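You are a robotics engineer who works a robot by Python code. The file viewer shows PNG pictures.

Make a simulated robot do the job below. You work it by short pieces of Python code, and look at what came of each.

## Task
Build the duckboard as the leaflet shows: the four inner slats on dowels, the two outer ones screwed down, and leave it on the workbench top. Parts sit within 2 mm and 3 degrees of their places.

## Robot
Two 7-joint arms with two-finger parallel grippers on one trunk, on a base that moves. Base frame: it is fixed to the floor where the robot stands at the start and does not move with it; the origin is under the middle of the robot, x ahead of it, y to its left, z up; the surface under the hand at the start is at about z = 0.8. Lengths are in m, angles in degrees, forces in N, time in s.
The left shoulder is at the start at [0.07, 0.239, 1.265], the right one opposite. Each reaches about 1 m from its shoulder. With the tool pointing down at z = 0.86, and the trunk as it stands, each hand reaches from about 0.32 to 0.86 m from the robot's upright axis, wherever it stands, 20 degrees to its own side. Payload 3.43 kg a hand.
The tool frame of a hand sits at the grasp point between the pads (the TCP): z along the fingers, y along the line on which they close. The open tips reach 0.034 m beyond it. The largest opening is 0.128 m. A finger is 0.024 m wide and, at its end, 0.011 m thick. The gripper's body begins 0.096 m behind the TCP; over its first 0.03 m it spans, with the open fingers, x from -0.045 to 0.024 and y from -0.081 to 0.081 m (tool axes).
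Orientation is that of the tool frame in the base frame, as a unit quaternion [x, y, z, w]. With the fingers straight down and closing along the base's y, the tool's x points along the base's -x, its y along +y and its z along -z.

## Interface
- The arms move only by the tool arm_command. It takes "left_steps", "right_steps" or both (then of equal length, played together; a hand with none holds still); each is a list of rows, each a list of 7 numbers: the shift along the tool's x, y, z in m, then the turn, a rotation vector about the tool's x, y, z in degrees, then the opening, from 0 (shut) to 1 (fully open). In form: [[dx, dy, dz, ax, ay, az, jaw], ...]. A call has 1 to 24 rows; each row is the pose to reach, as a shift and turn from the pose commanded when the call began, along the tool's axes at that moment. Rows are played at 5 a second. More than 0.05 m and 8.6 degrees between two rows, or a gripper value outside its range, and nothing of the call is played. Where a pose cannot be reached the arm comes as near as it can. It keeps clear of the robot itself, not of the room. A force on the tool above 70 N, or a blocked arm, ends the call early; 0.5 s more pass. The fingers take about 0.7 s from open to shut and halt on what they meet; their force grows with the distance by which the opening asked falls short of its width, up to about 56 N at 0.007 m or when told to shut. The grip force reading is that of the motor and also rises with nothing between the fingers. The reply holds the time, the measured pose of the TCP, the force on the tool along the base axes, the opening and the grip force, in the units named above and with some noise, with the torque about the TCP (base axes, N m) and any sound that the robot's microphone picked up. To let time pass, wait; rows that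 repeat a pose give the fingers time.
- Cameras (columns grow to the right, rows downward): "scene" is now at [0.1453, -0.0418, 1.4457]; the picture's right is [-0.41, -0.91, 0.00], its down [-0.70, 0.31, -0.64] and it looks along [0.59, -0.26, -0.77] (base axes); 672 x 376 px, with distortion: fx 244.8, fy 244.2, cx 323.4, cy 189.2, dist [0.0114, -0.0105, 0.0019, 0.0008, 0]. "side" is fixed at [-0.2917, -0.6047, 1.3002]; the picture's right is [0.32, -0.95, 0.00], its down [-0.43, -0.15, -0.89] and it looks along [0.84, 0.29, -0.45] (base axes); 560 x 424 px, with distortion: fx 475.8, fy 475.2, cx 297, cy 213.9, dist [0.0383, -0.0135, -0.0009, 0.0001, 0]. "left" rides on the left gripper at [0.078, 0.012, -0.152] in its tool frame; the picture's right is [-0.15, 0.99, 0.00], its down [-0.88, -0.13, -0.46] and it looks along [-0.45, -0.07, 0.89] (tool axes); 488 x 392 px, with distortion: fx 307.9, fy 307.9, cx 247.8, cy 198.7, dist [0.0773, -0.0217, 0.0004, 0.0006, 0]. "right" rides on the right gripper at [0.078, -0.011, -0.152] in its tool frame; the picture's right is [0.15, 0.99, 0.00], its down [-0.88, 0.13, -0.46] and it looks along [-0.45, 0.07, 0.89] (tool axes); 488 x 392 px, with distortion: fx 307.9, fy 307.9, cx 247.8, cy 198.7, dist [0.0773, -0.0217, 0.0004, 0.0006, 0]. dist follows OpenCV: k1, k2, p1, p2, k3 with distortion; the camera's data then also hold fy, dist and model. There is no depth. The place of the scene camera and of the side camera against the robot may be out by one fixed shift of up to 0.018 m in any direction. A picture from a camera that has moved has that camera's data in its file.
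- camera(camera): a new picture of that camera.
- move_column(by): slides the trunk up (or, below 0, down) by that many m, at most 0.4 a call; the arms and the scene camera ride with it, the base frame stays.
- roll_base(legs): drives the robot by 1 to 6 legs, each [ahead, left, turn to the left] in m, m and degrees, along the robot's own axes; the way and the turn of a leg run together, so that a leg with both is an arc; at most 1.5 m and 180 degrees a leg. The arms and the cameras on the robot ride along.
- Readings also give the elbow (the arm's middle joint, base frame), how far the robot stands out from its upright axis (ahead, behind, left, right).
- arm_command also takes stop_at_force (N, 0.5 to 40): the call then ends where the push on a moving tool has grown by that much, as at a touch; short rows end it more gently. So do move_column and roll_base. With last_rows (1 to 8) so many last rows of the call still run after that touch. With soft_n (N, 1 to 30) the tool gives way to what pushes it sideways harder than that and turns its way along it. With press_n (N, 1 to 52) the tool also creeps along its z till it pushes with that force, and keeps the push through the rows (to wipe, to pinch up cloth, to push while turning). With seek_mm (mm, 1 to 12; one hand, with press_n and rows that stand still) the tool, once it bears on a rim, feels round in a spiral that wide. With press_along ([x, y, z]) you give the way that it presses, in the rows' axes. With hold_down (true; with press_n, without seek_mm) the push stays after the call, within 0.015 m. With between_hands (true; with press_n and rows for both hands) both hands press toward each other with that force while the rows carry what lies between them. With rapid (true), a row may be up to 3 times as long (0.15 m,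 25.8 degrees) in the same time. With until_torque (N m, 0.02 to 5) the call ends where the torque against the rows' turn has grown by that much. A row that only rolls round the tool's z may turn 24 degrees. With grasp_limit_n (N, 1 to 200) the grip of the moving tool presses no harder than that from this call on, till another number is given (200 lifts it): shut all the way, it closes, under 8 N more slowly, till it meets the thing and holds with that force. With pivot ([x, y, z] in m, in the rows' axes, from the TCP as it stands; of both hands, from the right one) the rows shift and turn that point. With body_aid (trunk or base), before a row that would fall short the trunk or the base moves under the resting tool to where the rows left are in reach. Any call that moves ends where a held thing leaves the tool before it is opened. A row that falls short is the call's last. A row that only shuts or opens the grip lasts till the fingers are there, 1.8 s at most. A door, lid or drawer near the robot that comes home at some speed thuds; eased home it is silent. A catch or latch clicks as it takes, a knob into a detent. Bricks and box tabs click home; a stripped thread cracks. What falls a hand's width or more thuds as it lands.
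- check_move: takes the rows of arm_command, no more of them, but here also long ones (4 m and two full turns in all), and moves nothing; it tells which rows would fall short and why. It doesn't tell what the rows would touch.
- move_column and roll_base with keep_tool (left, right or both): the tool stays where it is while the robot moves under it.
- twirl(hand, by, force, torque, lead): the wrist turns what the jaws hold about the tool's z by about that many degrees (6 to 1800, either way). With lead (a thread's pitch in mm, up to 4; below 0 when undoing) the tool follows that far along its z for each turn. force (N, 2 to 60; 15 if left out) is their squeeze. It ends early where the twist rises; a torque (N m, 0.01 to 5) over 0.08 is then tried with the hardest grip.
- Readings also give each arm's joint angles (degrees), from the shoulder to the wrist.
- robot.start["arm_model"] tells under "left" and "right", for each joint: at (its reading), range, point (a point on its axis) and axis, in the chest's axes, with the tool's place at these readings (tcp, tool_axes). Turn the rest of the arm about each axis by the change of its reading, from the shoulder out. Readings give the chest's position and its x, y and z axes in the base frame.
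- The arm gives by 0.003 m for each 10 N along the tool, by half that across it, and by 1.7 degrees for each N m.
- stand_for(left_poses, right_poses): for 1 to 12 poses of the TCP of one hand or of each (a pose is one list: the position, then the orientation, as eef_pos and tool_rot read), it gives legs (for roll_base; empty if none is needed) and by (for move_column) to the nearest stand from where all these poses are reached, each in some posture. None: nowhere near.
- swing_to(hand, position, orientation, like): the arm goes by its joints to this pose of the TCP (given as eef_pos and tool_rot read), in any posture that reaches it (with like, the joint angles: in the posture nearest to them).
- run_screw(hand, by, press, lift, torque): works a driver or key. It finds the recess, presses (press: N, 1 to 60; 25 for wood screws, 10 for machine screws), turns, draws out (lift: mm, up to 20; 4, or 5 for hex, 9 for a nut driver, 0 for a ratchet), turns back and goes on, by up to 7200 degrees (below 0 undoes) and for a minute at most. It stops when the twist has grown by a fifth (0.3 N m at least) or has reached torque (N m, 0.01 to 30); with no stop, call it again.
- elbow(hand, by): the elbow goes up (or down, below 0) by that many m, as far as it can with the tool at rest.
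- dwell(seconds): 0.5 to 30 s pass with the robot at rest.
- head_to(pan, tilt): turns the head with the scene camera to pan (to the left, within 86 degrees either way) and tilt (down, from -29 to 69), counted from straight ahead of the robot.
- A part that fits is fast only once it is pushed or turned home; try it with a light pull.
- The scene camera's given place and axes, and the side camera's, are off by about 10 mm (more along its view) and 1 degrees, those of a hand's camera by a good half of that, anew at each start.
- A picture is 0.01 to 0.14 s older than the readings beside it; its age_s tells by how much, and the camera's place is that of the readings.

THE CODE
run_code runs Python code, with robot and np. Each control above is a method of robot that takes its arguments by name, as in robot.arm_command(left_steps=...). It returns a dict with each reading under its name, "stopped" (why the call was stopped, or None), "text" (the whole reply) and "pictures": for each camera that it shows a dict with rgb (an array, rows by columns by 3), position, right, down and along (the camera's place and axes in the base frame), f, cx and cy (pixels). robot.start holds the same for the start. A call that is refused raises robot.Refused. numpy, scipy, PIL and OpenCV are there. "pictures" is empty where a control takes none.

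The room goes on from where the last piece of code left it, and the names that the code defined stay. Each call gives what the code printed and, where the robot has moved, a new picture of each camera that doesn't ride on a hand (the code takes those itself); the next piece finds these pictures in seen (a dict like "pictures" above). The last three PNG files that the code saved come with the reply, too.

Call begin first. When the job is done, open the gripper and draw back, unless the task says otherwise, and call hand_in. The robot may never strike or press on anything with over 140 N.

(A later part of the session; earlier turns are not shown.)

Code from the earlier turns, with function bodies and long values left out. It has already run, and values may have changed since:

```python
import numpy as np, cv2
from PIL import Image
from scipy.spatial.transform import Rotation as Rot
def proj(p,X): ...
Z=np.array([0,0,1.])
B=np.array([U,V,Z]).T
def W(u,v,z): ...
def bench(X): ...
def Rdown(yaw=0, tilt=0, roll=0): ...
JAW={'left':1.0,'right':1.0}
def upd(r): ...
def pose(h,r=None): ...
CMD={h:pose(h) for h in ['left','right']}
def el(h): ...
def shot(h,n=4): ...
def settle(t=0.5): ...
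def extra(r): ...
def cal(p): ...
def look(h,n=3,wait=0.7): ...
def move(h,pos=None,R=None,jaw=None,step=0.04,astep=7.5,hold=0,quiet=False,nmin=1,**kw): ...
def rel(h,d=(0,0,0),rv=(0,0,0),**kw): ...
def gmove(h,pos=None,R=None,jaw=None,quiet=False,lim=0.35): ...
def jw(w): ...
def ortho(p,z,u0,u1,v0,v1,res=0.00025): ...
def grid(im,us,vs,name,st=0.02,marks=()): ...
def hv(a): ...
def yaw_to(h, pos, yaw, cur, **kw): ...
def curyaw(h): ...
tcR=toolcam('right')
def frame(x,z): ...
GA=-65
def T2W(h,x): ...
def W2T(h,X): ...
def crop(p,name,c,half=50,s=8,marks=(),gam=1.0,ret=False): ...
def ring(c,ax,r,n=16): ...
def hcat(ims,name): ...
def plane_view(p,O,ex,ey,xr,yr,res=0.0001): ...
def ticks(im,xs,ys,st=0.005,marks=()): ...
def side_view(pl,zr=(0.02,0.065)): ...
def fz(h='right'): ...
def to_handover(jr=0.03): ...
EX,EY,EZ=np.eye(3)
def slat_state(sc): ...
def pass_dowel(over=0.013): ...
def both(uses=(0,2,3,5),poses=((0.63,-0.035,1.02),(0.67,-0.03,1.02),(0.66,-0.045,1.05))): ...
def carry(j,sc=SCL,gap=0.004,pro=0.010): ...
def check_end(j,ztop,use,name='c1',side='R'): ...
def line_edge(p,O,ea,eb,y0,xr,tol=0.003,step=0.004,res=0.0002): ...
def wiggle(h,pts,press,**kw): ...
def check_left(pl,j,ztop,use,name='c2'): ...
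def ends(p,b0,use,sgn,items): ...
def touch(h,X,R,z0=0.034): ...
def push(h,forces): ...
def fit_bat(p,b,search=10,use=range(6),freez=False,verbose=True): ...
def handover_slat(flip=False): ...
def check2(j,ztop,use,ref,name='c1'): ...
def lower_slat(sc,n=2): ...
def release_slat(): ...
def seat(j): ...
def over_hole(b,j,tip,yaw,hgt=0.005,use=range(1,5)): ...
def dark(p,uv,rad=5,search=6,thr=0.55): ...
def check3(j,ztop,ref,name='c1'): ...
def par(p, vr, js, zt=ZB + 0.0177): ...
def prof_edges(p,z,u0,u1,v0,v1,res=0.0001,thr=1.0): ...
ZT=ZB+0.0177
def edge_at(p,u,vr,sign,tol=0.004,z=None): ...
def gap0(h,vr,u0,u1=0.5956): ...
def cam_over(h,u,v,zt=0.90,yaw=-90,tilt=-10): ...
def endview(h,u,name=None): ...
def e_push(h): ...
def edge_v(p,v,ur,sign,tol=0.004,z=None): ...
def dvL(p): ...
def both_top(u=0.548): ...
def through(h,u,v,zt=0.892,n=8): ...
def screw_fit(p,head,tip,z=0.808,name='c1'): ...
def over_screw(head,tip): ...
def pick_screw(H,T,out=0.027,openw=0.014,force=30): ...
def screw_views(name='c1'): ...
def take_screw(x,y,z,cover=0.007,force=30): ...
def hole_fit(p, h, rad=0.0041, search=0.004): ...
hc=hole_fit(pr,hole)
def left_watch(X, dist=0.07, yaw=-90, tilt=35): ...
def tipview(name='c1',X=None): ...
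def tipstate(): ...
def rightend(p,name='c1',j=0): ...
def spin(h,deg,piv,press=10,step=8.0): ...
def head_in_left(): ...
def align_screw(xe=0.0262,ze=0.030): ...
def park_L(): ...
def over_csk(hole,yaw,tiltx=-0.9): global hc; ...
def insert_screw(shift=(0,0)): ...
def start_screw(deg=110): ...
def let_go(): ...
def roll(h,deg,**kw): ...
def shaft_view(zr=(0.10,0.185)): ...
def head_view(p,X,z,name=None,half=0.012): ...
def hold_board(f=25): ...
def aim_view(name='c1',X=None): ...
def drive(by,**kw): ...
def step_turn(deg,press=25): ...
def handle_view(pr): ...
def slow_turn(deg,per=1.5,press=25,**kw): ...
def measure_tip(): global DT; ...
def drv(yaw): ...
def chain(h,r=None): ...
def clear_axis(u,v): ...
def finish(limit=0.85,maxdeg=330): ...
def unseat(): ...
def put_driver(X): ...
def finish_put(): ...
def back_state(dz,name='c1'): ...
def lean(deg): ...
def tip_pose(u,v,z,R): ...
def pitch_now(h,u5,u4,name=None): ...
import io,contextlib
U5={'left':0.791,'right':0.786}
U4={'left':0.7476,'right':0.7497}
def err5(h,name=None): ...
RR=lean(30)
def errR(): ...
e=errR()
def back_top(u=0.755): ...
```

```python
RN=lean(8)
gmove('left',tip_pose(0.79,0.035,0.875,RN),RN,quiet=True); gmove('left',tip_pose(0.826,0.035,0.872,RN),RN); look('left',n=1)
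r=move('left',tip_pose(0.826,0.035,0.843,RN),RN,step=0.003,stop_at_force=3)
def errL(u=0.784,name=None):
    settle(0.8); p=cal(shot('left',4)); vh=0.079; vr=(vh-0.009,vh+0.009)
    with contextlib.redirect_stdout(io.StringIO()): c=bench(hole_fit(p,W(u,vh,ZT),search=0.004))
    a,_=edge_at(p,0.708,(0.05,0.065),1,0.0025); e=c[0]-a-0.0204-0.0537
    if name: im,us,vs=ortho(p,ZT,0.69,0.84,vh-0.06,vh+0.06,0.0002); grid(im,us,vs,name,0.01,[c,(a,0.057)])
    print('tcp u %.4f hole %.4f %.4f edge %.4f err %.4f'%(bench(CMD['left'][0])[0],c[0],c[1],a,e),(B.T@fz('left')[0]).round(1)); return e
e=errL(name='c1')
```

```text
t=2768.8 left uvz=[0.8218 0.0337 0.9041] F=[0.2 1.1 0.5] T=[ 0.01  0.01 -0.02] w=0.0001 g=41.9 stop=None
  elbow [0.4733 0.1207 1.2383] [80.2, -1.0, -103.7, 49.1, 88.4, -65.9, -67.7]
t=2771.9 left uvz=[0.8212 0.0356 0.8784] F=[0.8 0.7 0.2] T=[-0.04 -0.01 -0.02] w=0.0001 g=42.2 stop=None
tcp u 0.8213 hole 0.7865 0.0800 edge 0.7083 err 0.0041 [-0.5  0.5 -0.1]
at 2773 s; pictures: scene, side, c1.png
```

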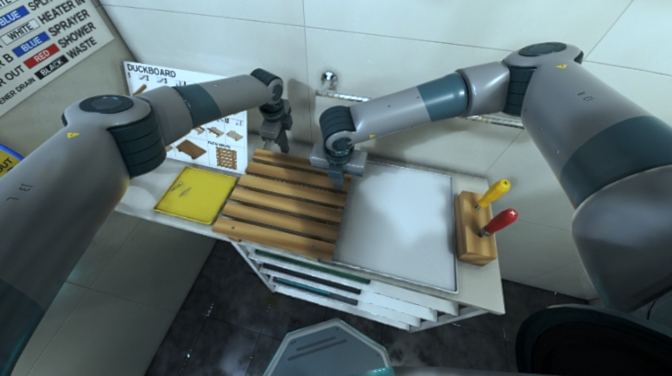

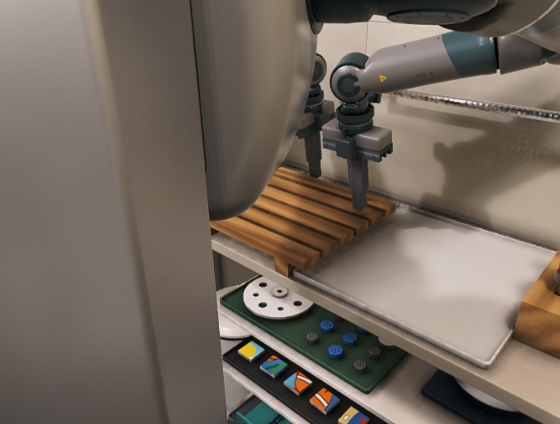

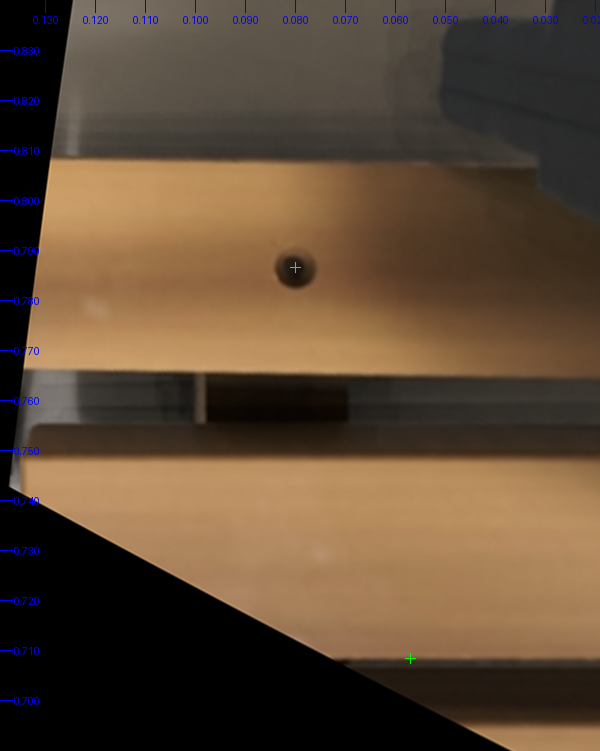

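```python
for i in range(22):
    if e<0.0003: break
    rel('left',(-0.0008 if e>0.002 else -0.0004,0,0),quiet=True); e=errL(0.7822+e)
CMD['left']=pose('left'); rel('left',(0.0015,0,0.004),step=0.001,quiet=True); rel('left',(0.002,0,0.022),step=0.006,quiet=True); e=errL(0.782)
gmove('left',W(0.76,0.035,0.915),Rdown(-90,0),quiet=True)
pl,pr=back_top()
```

```text
tcp u 0.8205 hole 0.7865 0.0800 edge 0.7083 err 0.0041 [-0.3 -0.2  0.7]
tcp u 0.8197 hole 0.7874 0.0797 edge 0.7094 err 0.0039 [0.9 0.  0.3]
tcp u 0.8189 hole 0.7856 0.0797 edge 0.7076 err 0.0039 [-0.9 -0.3 -0.6]
tcp u 0.8181 hole 0.7858 0.0797 edge 0.7075 err 0.0042 [-0.7 -0.2 -0.3]
tcp u 0.8173 hole 0.7865 0.0790 edge 0.7086 err 0.0038 [-0.6  0.4  0.5]
tcp u 0.8165 hole 0.7856 0.0801 edge 0.7071 err 0.0044 [-0.5  1.  -0.1]
tcp u 0.8157 hole 0.7856 0.0801 edge 0.7072 err 0.0043 [ 0.2 -0.7 -0.2]
tcp u 0.8149 hole 0.7862 0.0799 edge 0.7075 err 0.0046 [-0.1  0.1 -0.3]
tcp u 0.8141 hole 0.7862 0.0799 edge 0.7075 err 0.0046 [ 0.1 -0.1  0.8]
tcp u 0.8133 hole 0.7860 0.0792 edge 0.7075 err 0.0044 [ 0.4 -0.1 -0.1]
tcp u 0.8125 hole 0.7861 0.0792 edge 0.7075 err 0.0045 [ 0.8 -0.5  1.2]
tcp u 0.8117 hole 0.7852 0.0804 edge 0.7085 err 0.0026 [-0.3  0.4  0.5]
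tcp u 0.8109 hole 0.7829 0.0794 edge 0.7078 err 0.0010 [1.4 0.  0.7]
tcp u 0.8105 hole 0.7829 0.0795 edge 0.7078 err 0.0010 [ 0.  -0.5 -0.1]
tcp u 0.8101 hole 0.7813 0.0796 edge 0.7070 err 0.0002 [-0.1 -0.   1.3]
tcp u 0.8117 hole 0.7821 0.0802 edge 0.7076 err 0.0004 [0.3 0.2 1. ]
left camera at [0.755  0.0841 1.0478]
right camera at [ 0.755  -0.1647  1.0657]
hole [0.7818 0.0796 0.85  ] r 0.0041
   [(0.707, 17.7), (0.7476, -12.7), (0.7601, 21.8), (0.8026, -13.4)] [(0.7069, 20.9), (0.7477, -12.7), (0.7602, 21.4), (0.8028, -13.4)]
hole [ 0.7837 -0.1505  0.85  ] r 0.0041
   [(0.7083, 9.7), (0.7507, -4.4), (0.762, 6.7), (0.8049, -6.1), (0.8092, -9.9)] [(0.7082, 9.5), (0.7507, -7.5), (0.7624, 9.9), (0.805, -8.1)]
at 2798 s; pictures: scene, side, c1.png
```

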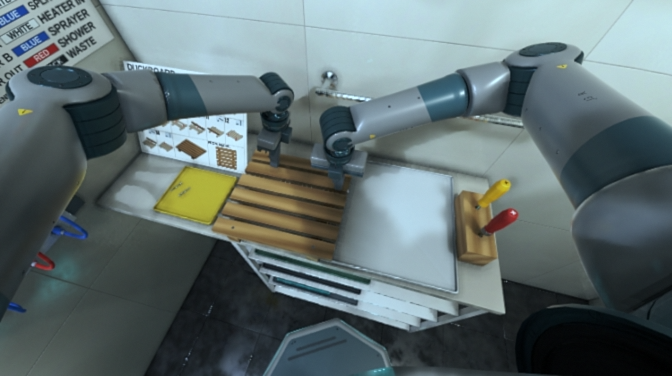

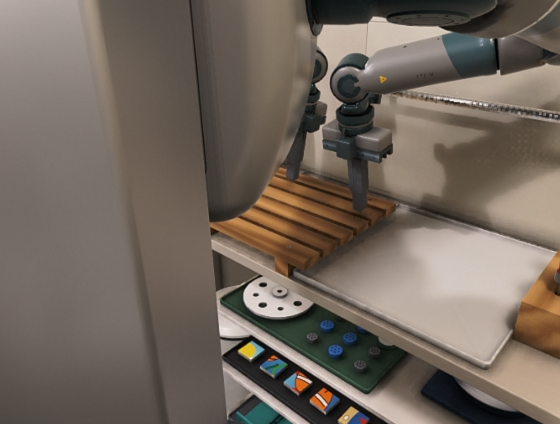

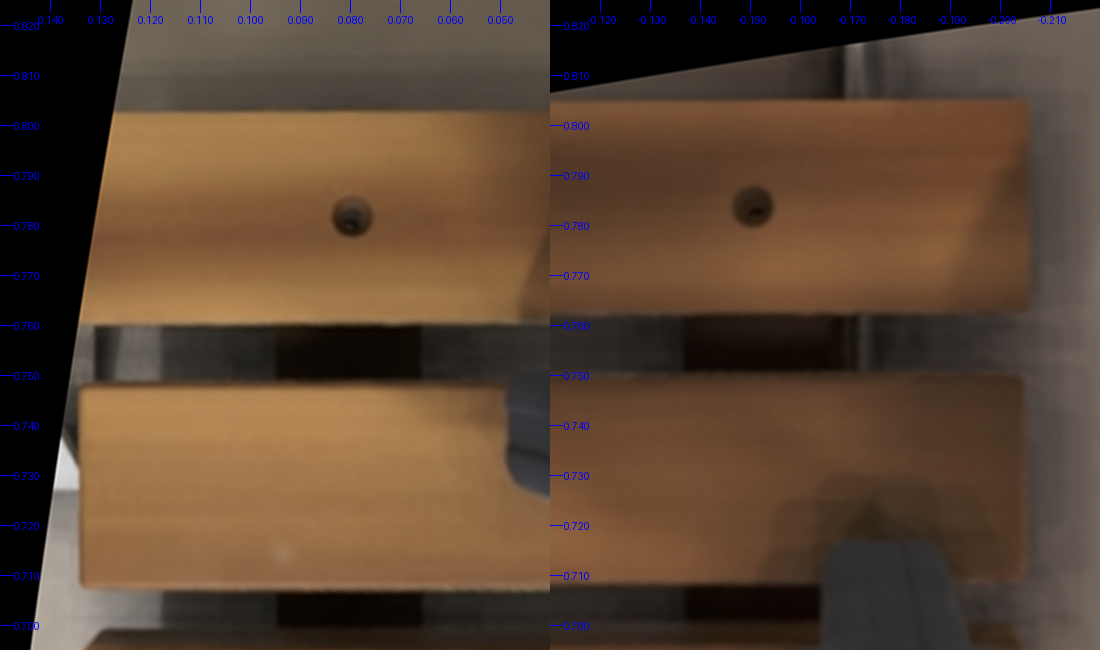

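```python
gmove('right',W(0.66,-0.22,0.96),Rdown(-180,0),quiet=True); gmove('left',W(0.64,0.05,0.96),Rdown(-90,0),quiet=True)
r=upd(robot.move_column(by=0.075,keep_tool='both')); print(r['stopped'],r['chest position']); CMD['left']=pose('left'); CMD['right']=pose('right')
yaw_to('right',W(0.62,-0.27,0.99),0,curyaw('right'))
yaw_to('left',W(0.61,0.25,0.95),-22,curyaw('left'),jaw=jw(0.045))
H,T,pl=over_screw((0.587,0.3155),(0.626,0.299))
im,us,vs=ortho(pl,0.808,0.55,0.67,0.27,0.38,0.0002); grid(im,us,vs,'c2',0.01)
```

```text
None [0.0285, -0.3316, 1.3909]
t=2810.0 right uvz=[ 0.62   -0.2685  0.9908] F=[-0.6  0.1 -0.1] T=[-0.02  0.03 -0.02] w=0.0000 g=38.0 stop=None
  elbow [ 0.7497 -0.5365  1.3803] [91.9, 43.0, -124.0, 131.2, -112.3, 65.0, -57.1]
t=2814.5 left uvz=[0.6088 0.2496 0.9501] F=[-0.1  0.2  0.4] T=[-0.01  0.02 -0.02] w=0.0447 g=0.1 stop=None
  elbow [0.3023 0.3114 1.3267] [80.9, 33.4, -107.3, 79.3, 86.2, -66.6, -4.0]
head [0.587  0.3173] tip [0.6246 0.2998] len 0.0415 ang -25.0
at 2817 s; pictures: scene, side, c1.png, c2.png
```

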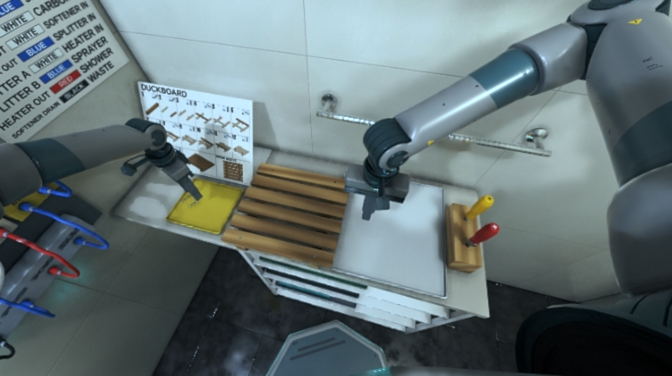

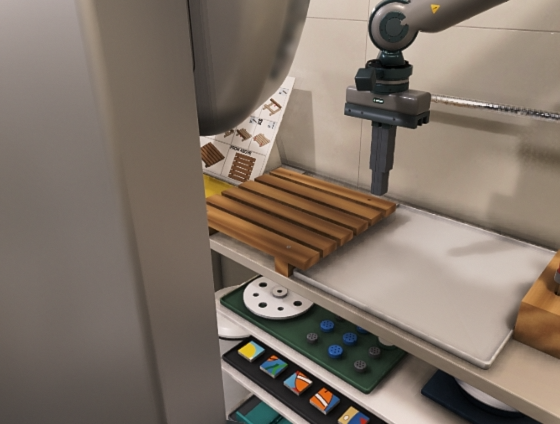

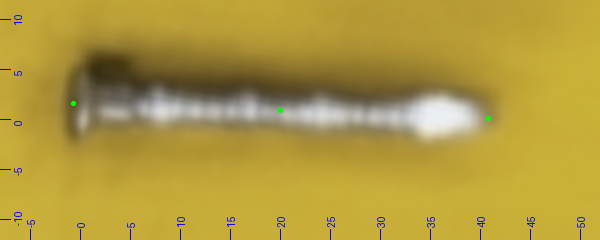

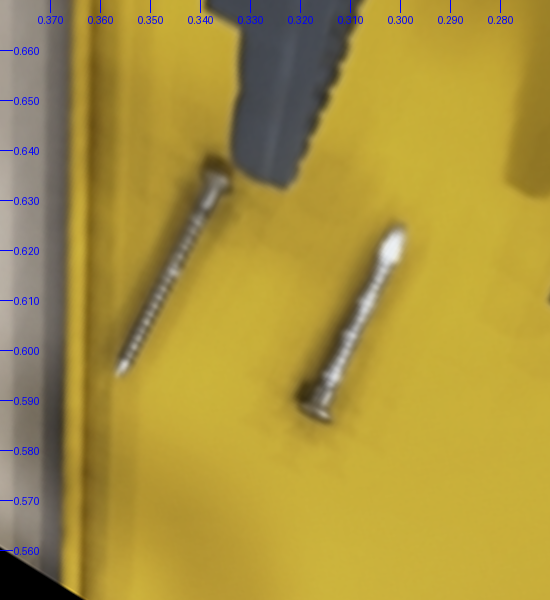

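```python
def align_screw8(xe=0.0262,ze=0.030,a8=8):
    look('left',n=1); look('right',n=1,wait=0)
    E=T2W('left',[xe,0.0007,ze]); a=np.array([1,0,-0.048]); ax=CMD['left'][1].apply(a/np.linalg.norm(a)); yl=CMD['left'][1].apply([0,1,0])
    Rr=frame(-yl*np.sign(yl@hv(GA+90)),-ax)*Rot.from_rotvec([0,-a8,0],degrees=True)
    move('right',E-Rr.apply([0,0,0.038]),Rr,jaw=jw(0.026),step=0.02,quiet=True)
    pl=look('left'); pr=look('right',wait=0); e=W2T('right',T2W('left',[xe,0.0007,ze])); print('predicted end',e)
    q=dict(tcR,rgb=pr['rgb'])
    im,xs,ys=plane_view(q,np.array([0,0,0.036]),np.array([0,-1.,0]),np.array([1.,0,0]),(-0.016,0.016),(-0.014,0.018)); im2,xs2,ys2=side_view(pl,(0.02,0.075))
    return [ticks(im,xs,ys),ticks(im2,xs2,ys2)]
ok=pick_screw(H,T+(T-H)*0.015); print(ok)
if ok:
    I0=head_in_left(); to_handover(); hcat([I0]+align_screw8(),'c1')
```

```text
touch at 0.8394 (array([-0.7, -1.4,  1.3]), array([-0.  , -0.04, -0.03]))
t=2822.3 left uvz=[0.612  0.306  0.8405] F=[-0.4 -1.6  0.7] T=[-0.02  0.02 -0.04] w=0.0028 g=29.9 stop=None
t=2823.8 left uvz=[0.6116 0.3048 0.8815] F=[ 0.   0.  -0.3] T=[ 0.03 -0.02  0.  ] w=0.0028 g=29.6 stop=None
True
t=2836.6 left uvz=[0.5993 0.1502 0.9603] F=[0.5 1.  0.7] T=[0.05 0.   0.01] w=0.0028 g=30.0 stop=None
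  elbow [0.3144 0.2992 1.3044] [78.9, 31.5, -102.2, 93.0, 79.0, -72.7, 148.9]
t=2840.7 left uvz=[ 0.6079 -0.0518  0.9693] F=[ 0.3 -0.2  0.3] T=[ 0.    0.01 -0.01] w=0.0028 g=29.8 stop=None
  elbow [0.2501 0.2916 1.1933] [58.3, 35.1, -86.9, 101.7, 94.7, -38.7, 134.7]
predicted end [-0.0012  0.0003  0.0381]
at 2843 s; pictures: scene, side, c1.png
```

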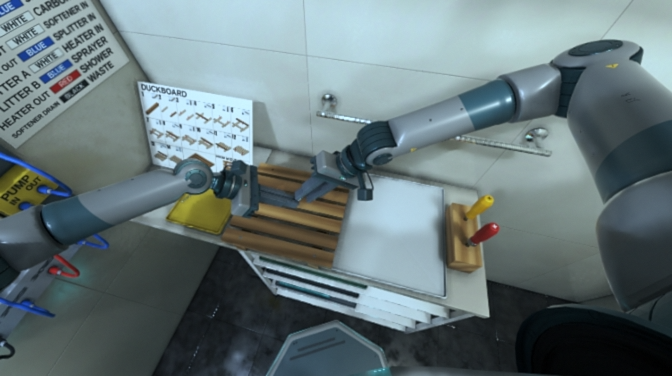

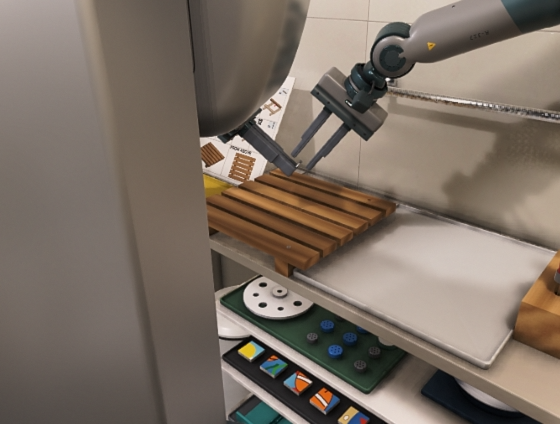

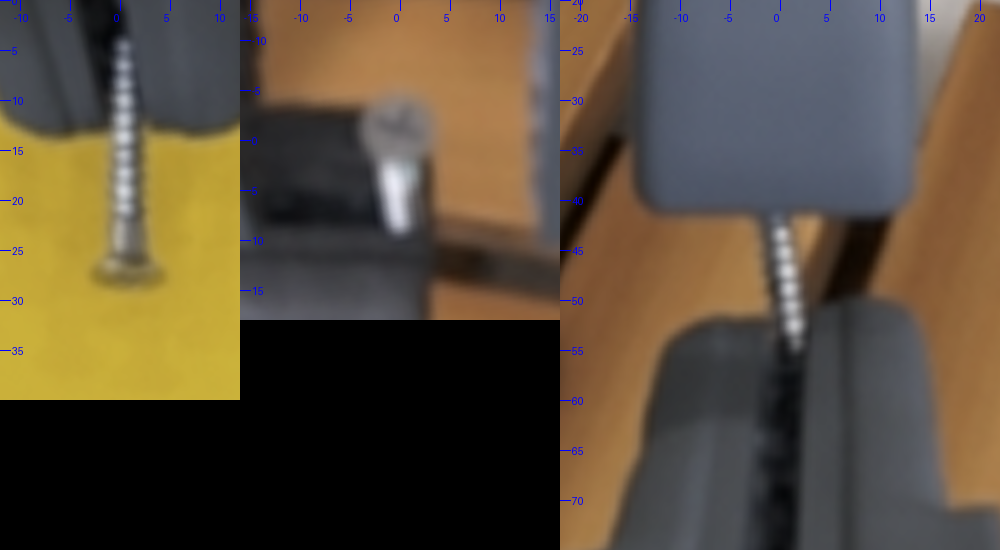

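```python
pl,pr=take_screw(-0.001,0.0002,0.0353)
```

```text
t=2846.4 right uvz=[ 0.6283 -0.1075  0.9939] F=[0.  0.  0.1] T=[-0.01  0.    0.03] w=0.0066 g=48.8 stop=None
t=2846.4 left uvz=[ 0.6072 -0.0526  0.9695] F=[0.1 1.  1. ] T=[ 0.01  0.01 -0.01] w=0.0028 g=29.8 stop=None
0.0066
left cam in right tool [ 0.0094  0.2021 -0.0162]
at 2849 s; pictures: scene, side, c1.png
```

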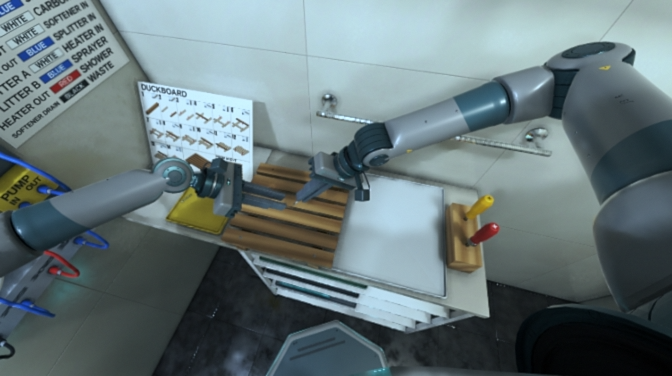

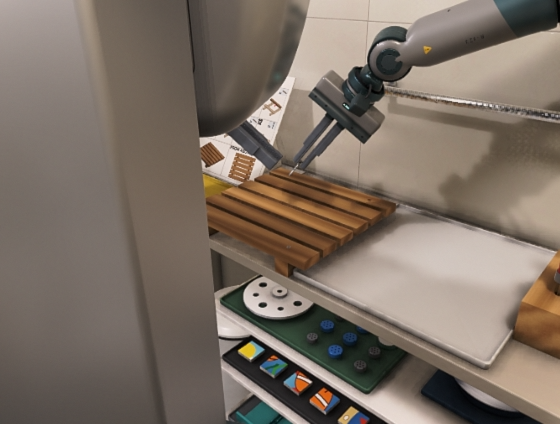

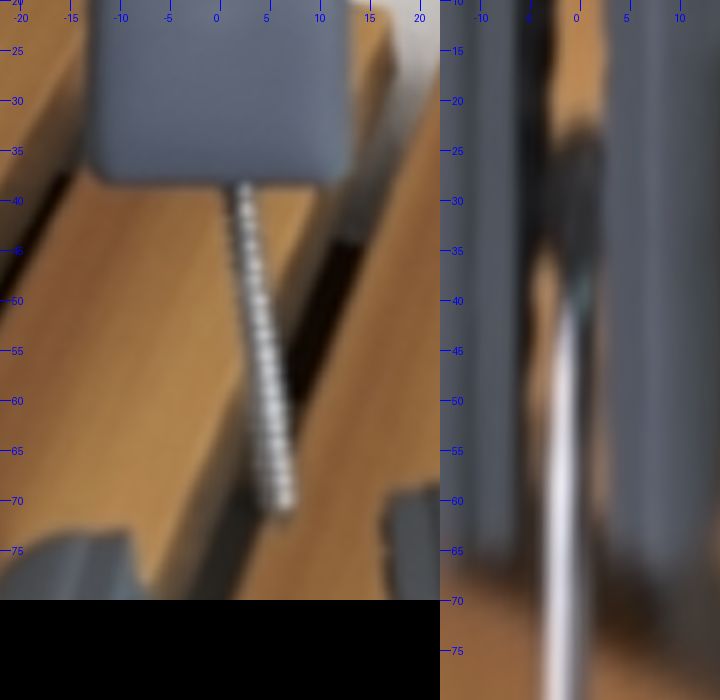

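```python
TIP=np.array([0.0063,0.0004,0.0713]); SA=np.array([np.sin(np.radians(6.7)),0.009,np.cos(np.radians(6.7))])
def screwR(yaw):
    R0=Rdown(yaw,0); a=SA/np.linalg.norm(SA); ax=np.cross(a,EZ); return R0*Rot.from_rotvec(ax/np.linalg.norm(ax)*np.arccos(a[2]))
def over_csk2(hole,yaw):
    global hc
    R=screwR(yaw); print(bench(R.apply(SA)).round(3))
    assert gmove('right',W(0.62,-0.12,0.99),Rdown(yaw/2,0),quiet=True)
    assert gmove('right',hole+Z*0.05+W(-0.06,0,0)-R.apply(TIP),R,quiet=True)
    r=move('right',hole+Z*0.022+hv(yaw)*0.006-R.apply(TIP),R,step=0.005,stop_at_force=5); el('right'); assert not r['stopped']
    pr=look('right',4); hc=hole_fit(pr,hole,search=0.003)
    I0=crop(pr,None,proj(pr,hc),40,8,list(proj(pr,ring(hc,Z,0.0041)))+[proj(tcR,TIP)],ret=True)[0]
    move('right',hc+Z*0.003-R.apply(TIP),R,step=0.008,quiet=True)
    pr,I=tipview(None); hcat([I0,I],'c1'); return pr
park_L(); pr=over_csk2(W(0.7822,0.0798,ZT),52)
```

```text
[-0. -0. -1.]
t=2864.4 right uvz=[0.7842 0.0824 0.9436] F=[ 0.9 -0.5 -0.3] T=[ 0.03 -0.02  0.01] w=0.0066 g=49.3 stop=None
  elbow [ 0.6836 -0.2472  1.3105] [81.7, 1.9, -112.2, 53.8, -88.0, 61.3, -148.1]
hole [0.7818 0.0798 0.85  ] r 0.0039000000000000003
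tip [0.7808 0.0802 0.8526] above slat 0.0026
at 2867 s; pictures: scene, side, c1.png
```

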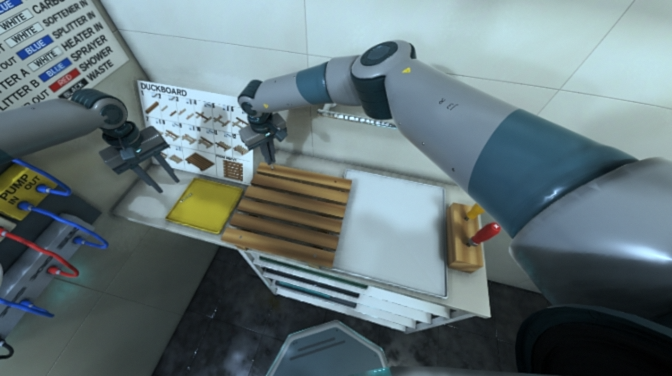

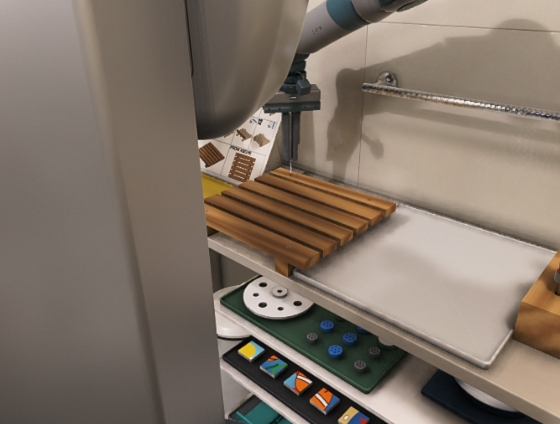

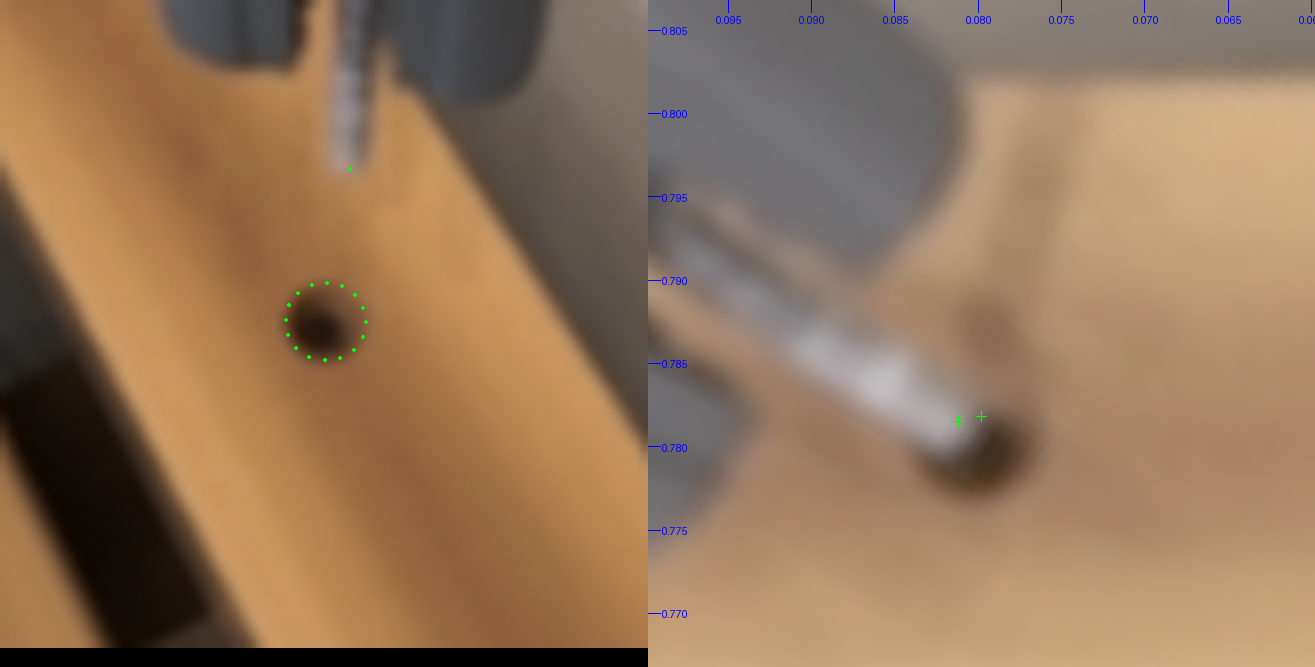

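```python
def PA(): return [float(x) for x in SA/np.linalg.norm(SA)]
def insert_screw(shift=(0,0)):
    h_=tipstate()
    for i in range(8):
        dz=min(0.007,h_+0.003)
        r=rel('right',(0,0,-dz),step=0.0007,stop_at_force=3.5,quiet=True); h_=tipstate()
        if i==1: rel('right',(shift[0],shift[1],0),quiet=True)
        if (r['stopped'] and h_<0.003) or h_<-0.0015: break
    if h_<0.003:
        r=move('right',hold=7,press_n=5,press_along=PA(),quiet=True); h_=tipstate()
    return h_
h_=insert_screw()
```

```text
tip [0.7813 0.0801 0.853 ] above batten 0.0207 F [-0.3  0.3 -0.8] [-0.02  0.    0.01]
tip [0.7813 0.0798 0.8457] above batten 0.0134 F [-0.   0.6  0.3] [ 0.03 -0.01 -0.01]
tip [0.7806 0.08   0.8396] above batten 0.0073 F [0.3 0.3 1.1] [ 0.01 -0.02  0.02]
tip [0.7808 0.0795 0.8318] above batten -0.0005 F [-0.1  0.5  0.1] [-0.02 -0.02  0.  ]
tip [0.781  0.079  0.8307] above batten -0.0016 F [-0.6 -0.2  0.2] [0.01 0.02 0.  ]
tip [0.7806 0.0793 0.83  ] above batten -0.0023 F [-1.  -0.2  4.5] [0.03 0.05 0.  ]
at 2877 s; pictures: scene, side
```

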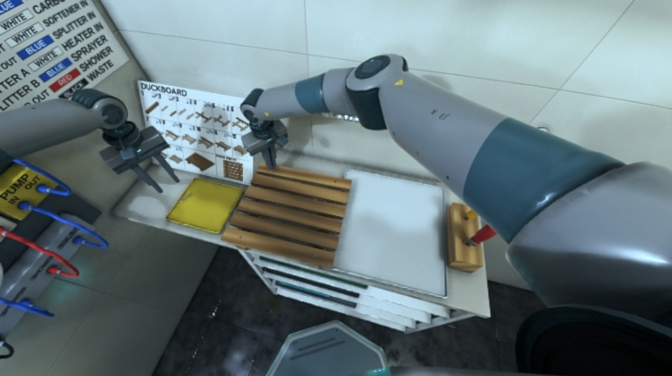

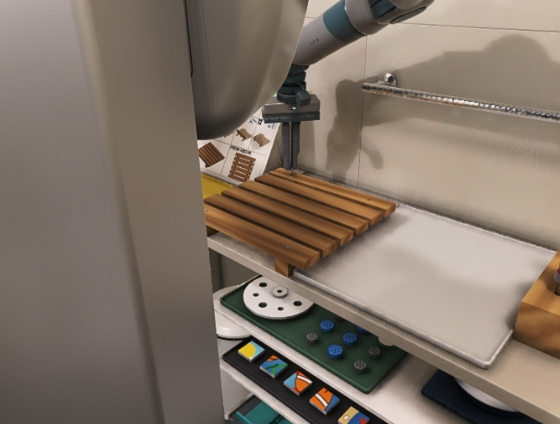

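```python
def spin(h,deg,piv,press=10,step=6.0):
    t,R=CMD[h]; n=int(np.ceil(abs(deg)/step)); rows=[]
    for i in range(1,n+1):
        Q=Rot.from_rotvec(-Z*deg*i/n,degrees=True); t1=piv+Q.apply(t-piv); R1=Q*R
        rows.append(list(map(float,np.r_[R.inv().apply(t1-t),(R.inv()*R1).as_rotvec(degrees=True),JAW[h]])))
    rows+= [rows[-1]]*2
    r=upd(robot.arm_command(**{h+'_steps':rows},press_n=press,press_along=[float(x) for x in R.inv().apply(-Z)])); print(r['stopped'],extra(r)); CMD[h]=pose(h); return r
def start_screw(deg):
    r=move('right',hold=4,press_n=10,press_along=PA(),quiet=True); tipstate()
    t,Rr=CMD['right']; piv=t+Rr.apply(TIP-SA*0.025)
    r=spin('right',deg,piv); h0=tipstate(); el('right')
    for i in range(8):
        r=rel('right',(0,0,0.001),quiet=True,hold=2); h1=tipstate()
        if fz('right')[0][2]<-1.2 or h1-h0>0.0022: break
    held=fz('right')[0][2]<-1.2; print('holds' if held else 'not sure')
    CMD['right']=pose('right'); move('right',hold=1,quiet=True)
    return held
held=start_screw(52)
```

```text
tip [0.7804 0.0795 0.8299] above batten -0.0024 F [-1.2 -1.3  8.1] [-0.01  0.08  0.02]
None right joints allow a turn about the tool's z of: [270.0, -70.0] | stops so far: 1
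tip [0.7804 0.0802 0.8291] above batten -0.0032 F [-0.2 -0.8 11.1] [-0.05 -0.    0.09]
  elbow [ 0.6536 -0.2122  1.2744] [77.1, -4.2, -114.0, 42.8, -89.5, 64.5, -99.0]
tip [0.78   0.0803 0.8291] above batten -0.0032 F [-0.5 -1.7  8.9] [-0.05 -0.04  0.05]
tip [0.7799 0.0801 0.8291] above batten -0.0032 F [-0.2 -0.2  7.3] [-0.01  0.01  0.04]
tip [0.7801 0.0802 0.8291] above batten -0.0032 F [-0.6 -0.7  5.7] [-0.    0.03  0.06]
tip [0.7816 0.0786 0.8284] above batten -0.0039 F [-0.7  0.6  2.2] [ 0.08 -0.    0.06]
tip [0.7814 0.0786 0.8284] above batten -0.0039 F [-1.2  0.3  0.9] [0.04 0.02 0.03]
  SHORT 0.0069 0.2 [77.4, -3.7, -114.1, 44.1, -89.6, 64.3, -98.2] right joints allow a turn about the tool's z of: [270.0, -70.0] | stops so far: 1
tip [0.7811 0.0785 0.8284] above batten -0.0039 F [-0.9  0.9 -0.7] [0.08 0.02 0.05]
tip [0.7814 0.0782 0.8287] above batten -0.0036 F [-1.   0.9  0.4] [0.03 0.07 0.05]
tip [0.7812 0.0788 0.8302] above batten -0.0021 F [ 1.4  0.  -1.2] [ 0.04 -0.03  0.03]
not sure
at 2888 s; pictures: scene, side
```

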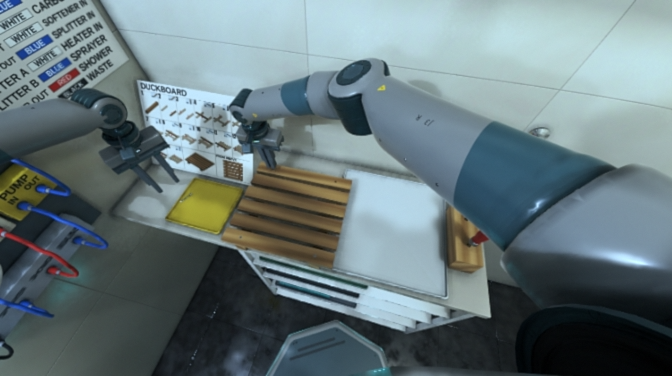

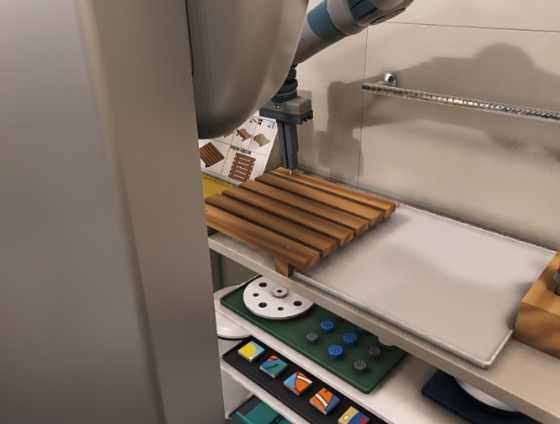

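```python
rel('right',(0,0,-0.001),quiet=True,hold=1)
move('right',jaw=jw(0.02),hold=3,quiet=True); print(fz('right'))
look('right',n=1); rel('right',(-0.003,0,0.03),step=0.008,quiet=True)
pr=look('right'); crop(pr,'c2',proj(pr,hc+Z*0.01),50,8)
rel('right',(-0.05,-0.02,0.04),quiet=True)
gmove('right',W(0.62,-0.25,0.99),Rdown(0,0),quiet=True)
yaw_to('left',W(0.61,0.29,0.95),-25,curyaw('left'),jaw=jw(0.045))
gmove('left',W(0.640,0.333,0.880),Rdown(-26,0),jaw=jw(0.045))
pl=look('left',4); H,T=screw_fit(pl,(0.636,0.336),(0.595,0.356),name=None)
im,us,vs=ortho(pl,0.808,0.57,0.67,0.30,0.38,0.0002); grid(im,us,vs,'c1',0.01,[H,T])
```

```text
(array([0.1, 0.7, 0. ]), array([ 0.01,  0.  , -0.01]))
t=2903.5 left uvz=[0.6101 0.2898 0.9505] F=[0.  0.2 0.1] T=[-0.03  0.    0.  ] w=0.0447 g=0.0 stop=None
  elbow [0.2892 0.315  1.3129] [78.8, 35.1, -102.6, 74.2, 85.9, -68.9, -14.1]
t=2906.5 left uvz=[0.6403 0.332  0.8811] F=[-0.1  0.  -0.7] T=[ 0.   -0.01 -0.01] w=0.0447 g=0.0 stop=None
  elbow [0.3347 0.275  1.2625] [72.9, 26.6, -102.0, 50.5, 90.4, -64.9, -30.2]
head [0.6353 0.3351] tip [0.5955 0.3564] len 0.0452 ang 151.8
at 2907 s; pictures: scene, side, c2.png, c1.png
```

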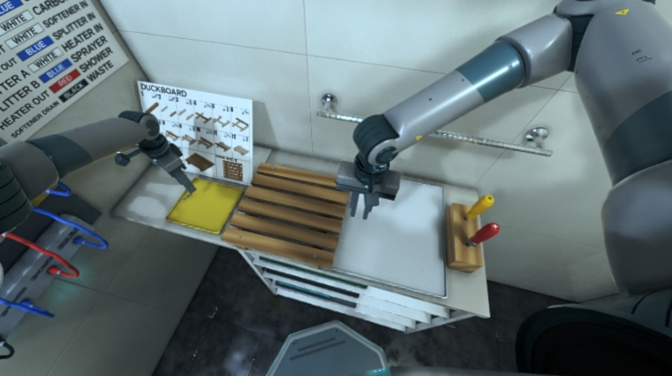

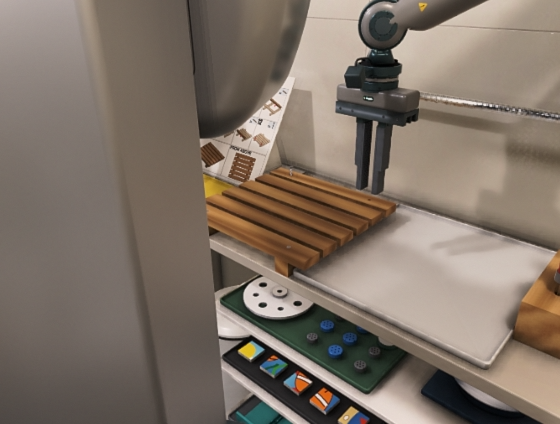

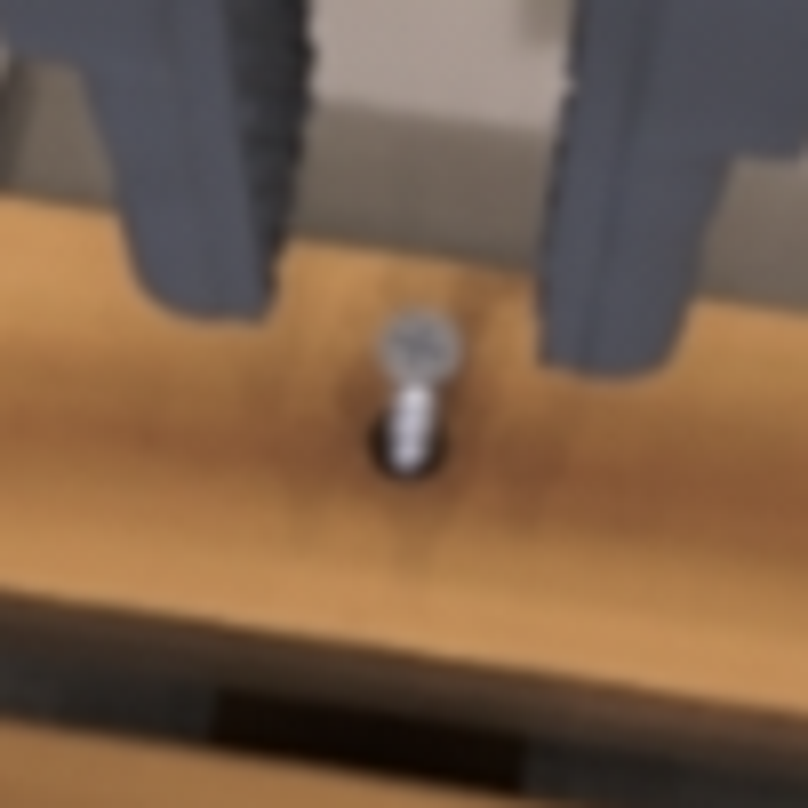

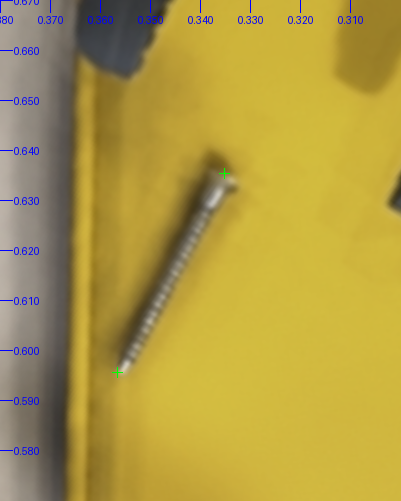

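```python
g=W(0.639,0.3337,0)+hv(62.5)*(-0.0006); Rg=Rdown(-27.5,0)
move('left',g+Z*0.853,Rg,jaw=jw(0.016),hold=1,quiet=True,step=0.015)
r=move('left',g+Z*0.835,step=0.0015,stop_at_force=2.5,quiet=True); z=bench(CMD['left'][0])[2]; print('touch at',round(z,4))
assert z<0.8425
r=move('left',jaw=0,hold=4,grasp_limit_n=20); zt=bench(CMD['left'][0])[2]
r=rel('left',(0,-0.004,0.02),step=0.005); assert r['left_width']>0.002
gmove('left',W(0.617,0.232,0.86),Rdown(-70,0),quiet=True)
r=move('left',W(0.617,0.232,0.835),step=0.0015,stop_at_force=2.5)
move('left',jaw=jw(0.016),hold=4,quiet=True); look('left',n=1); rel('left',(0,0,0.03),step=0.006,quiet=True)
rel('left',(0,0,0.02),quiet=True,jaw=jw(0.045),hold=2); settle(1.5)
pl=look('left',4); im,us,vs=ortho(pl,0.808,0.55,0.67,0.19,0.32,0.0002); grid(im,us,vs,'c1',0.01)
```

```text
touch at 0.8403
t=2913.4 left uvz=[0.64   0.3349 0.8399] F=[-0.1  1.3  1.1] T=[ 0.03 -0.03  0.01] w=0.0065 g=48.3 stop=None
t=2914.9 left uvz=[0.6377 0.331  0.8604] F=[-0.1  0.8  0. ] T=[ 0.   -0.03 -0.03] w=0.0065 g=48.1 stop=None
t=2920.9 left uvz=[0.6158 0.2333 0.8401] F=[-0.8 -1.2  0.3] T=[-0.01  0.03  0.03] w=0.0065 g=48.4 stop=stopped in row 17 (left hand): the force on the tool changed by as much as was asked; the commanded pose now lies on the row's line, as far along as the tool got
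at 2928 s; pictures: scene, side, c1.png
```

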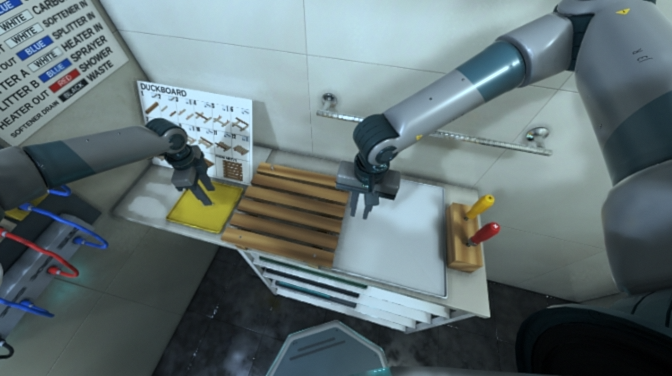

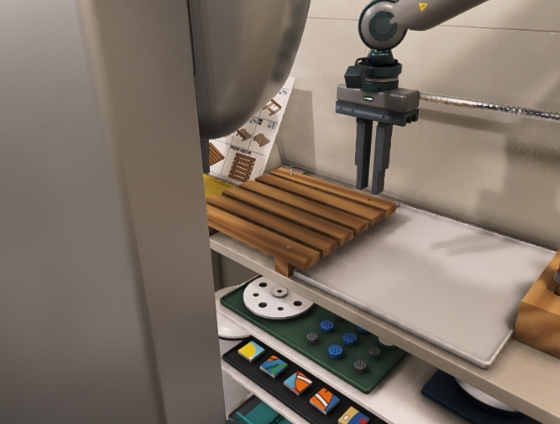

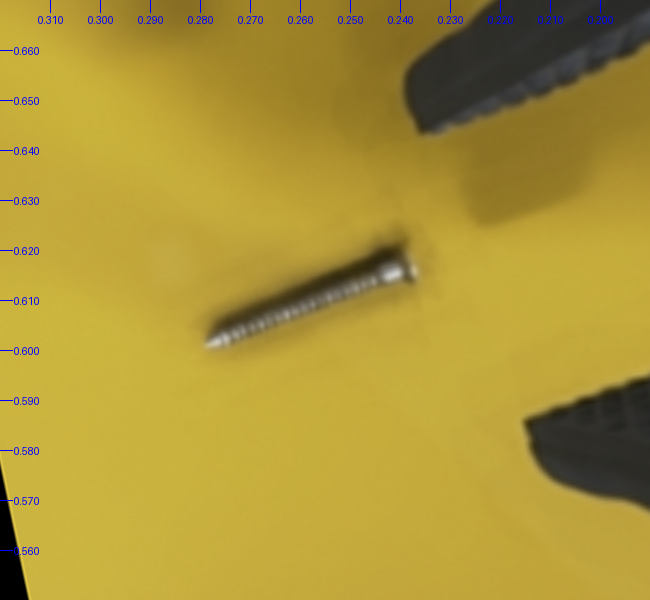

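```python
H,T,pl=over_screw((0.617,0.2375),(0.601,0.279)); Image.open('c1.png').save('c2.png')
assert 0.039<np.linalg.norm(T-H)<0.045
ok=pick_screw(H,T+(T-H)*0.012); print(ok)
if ok:
    I0=head_in_left(); to_handover(); hcat([I0]+align_screw8(a8=9),'c1')
```

```text
t=2937.6 left uvz=[0.6123 0.25   0.9512] F=[ 0.4 -0.2 -0.4] T=[0.04 0.01 0.  ] w=0.0454 g=0.0 stop=None
  elbow [0.2866 0.3095 1.2791] [74.0, 34.8, -93.5, 79.7, 79.0, -75.2, 127.9]
head [0.6169 0.238 ] tip [0.6016 0.2766] len 0.0415 ang 111.7
touch at 0.8406 (array([-0.6, -0.5,  1. ]), array([-0.03,  0.01, -0.02]))
t=2945.9 left uvz=[0.6082 0.2617 0.8405] F=[-0.4 -0.7  1. ] T=[0.   0.01 0.01] w=0.0025 g=29.8 stop=None
t=2947.4 left uvz=[0.6076 0.2632 0.8796] F=[-0.2 -0.4  0.4] T=[0.   0.   0.02] w=0.0025 g=29.6 stop=None
True
t=2954.3 left uvz=[0.6011 0.1488 0.9601] F=[0.5 0.  0.7] T=[-0.01 -0.01  0.  ] w=0.0025 g=29.8 stop=None
  elbow [0.3033 0.3009 1.2694] [73.9, 32.1, -93.4, 93.5, 75.1, -79.0, 148.2]
t=2957.7 left uvz=[ 0.6083 -0.0536  0.9688] F=[ 0.   0.  -0.5] T=[ 0.01 -0.02 -0.02] w=0.0025 g=29.3 stop=None
  elbow [0.2382 0.2816 1.1591] [53.1, 34.6, -78.3, 102.6, 90.0, -44.8, 137.0]
predicted end [-0.0005 -0.0015  0.039 ]
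at 2960 s; pictures: scene, side, c2.png, c1.png
```

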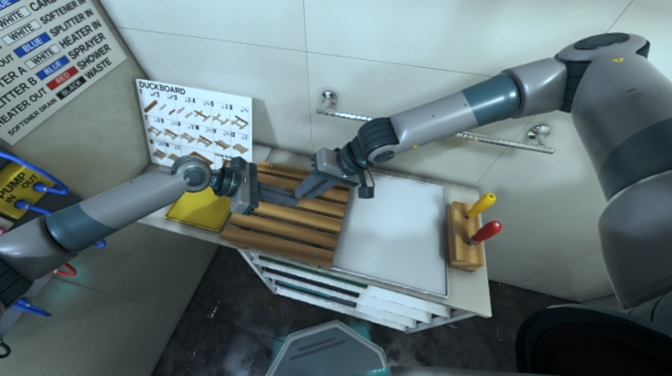

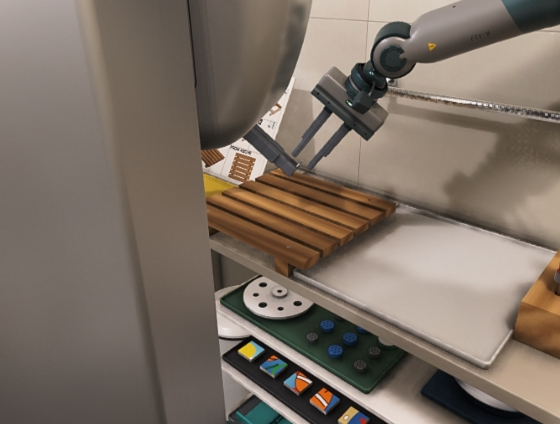

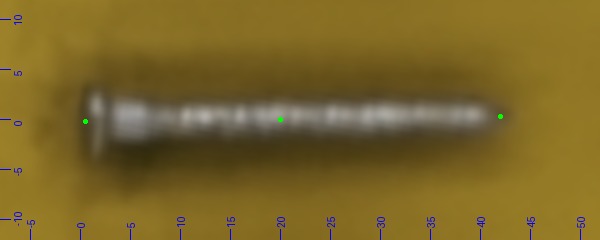

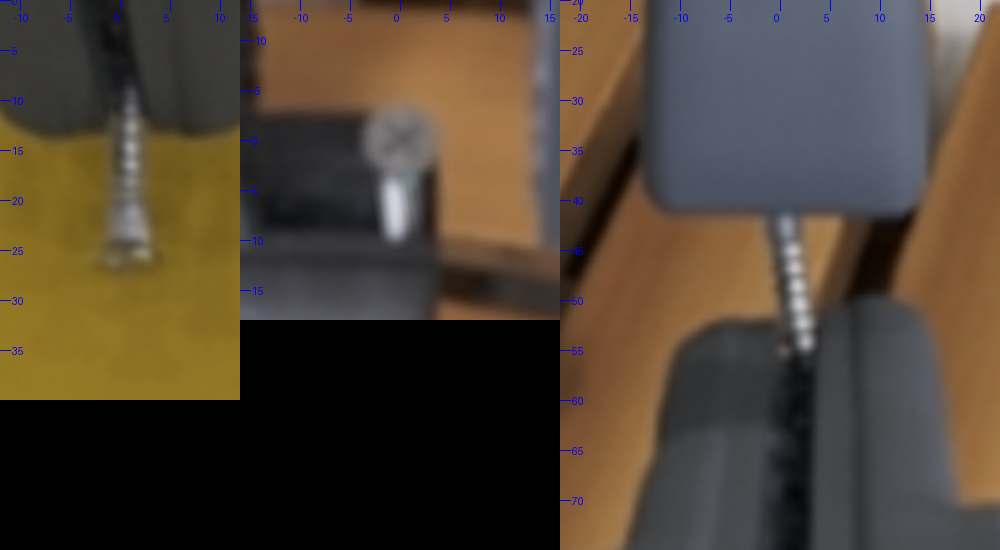

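```python
pl,pr=take_screw(-0.0003,0.0,0.0367)
```

```text
t=2963.6 right uvz=[ 0.6295 -0.1059  0.992 ] F=[ 1.   0.4 -0.2] T=[ 0.02 -0.02 -0.06] w=0.0063 g=48.3 stop=None
t=2963.6 left uvz=[ 0.6078 -0.0537  0.9689] F=[-1.1  0.6  0. ] T=[ 0.05  0.   -0.02] w=0.0025 g=29.8 stop=None
0.0062
left cam in right tool [ 0.0073  0.2002 -0.0196]
at 2966 s; pictures: scene, side, c1.png
```

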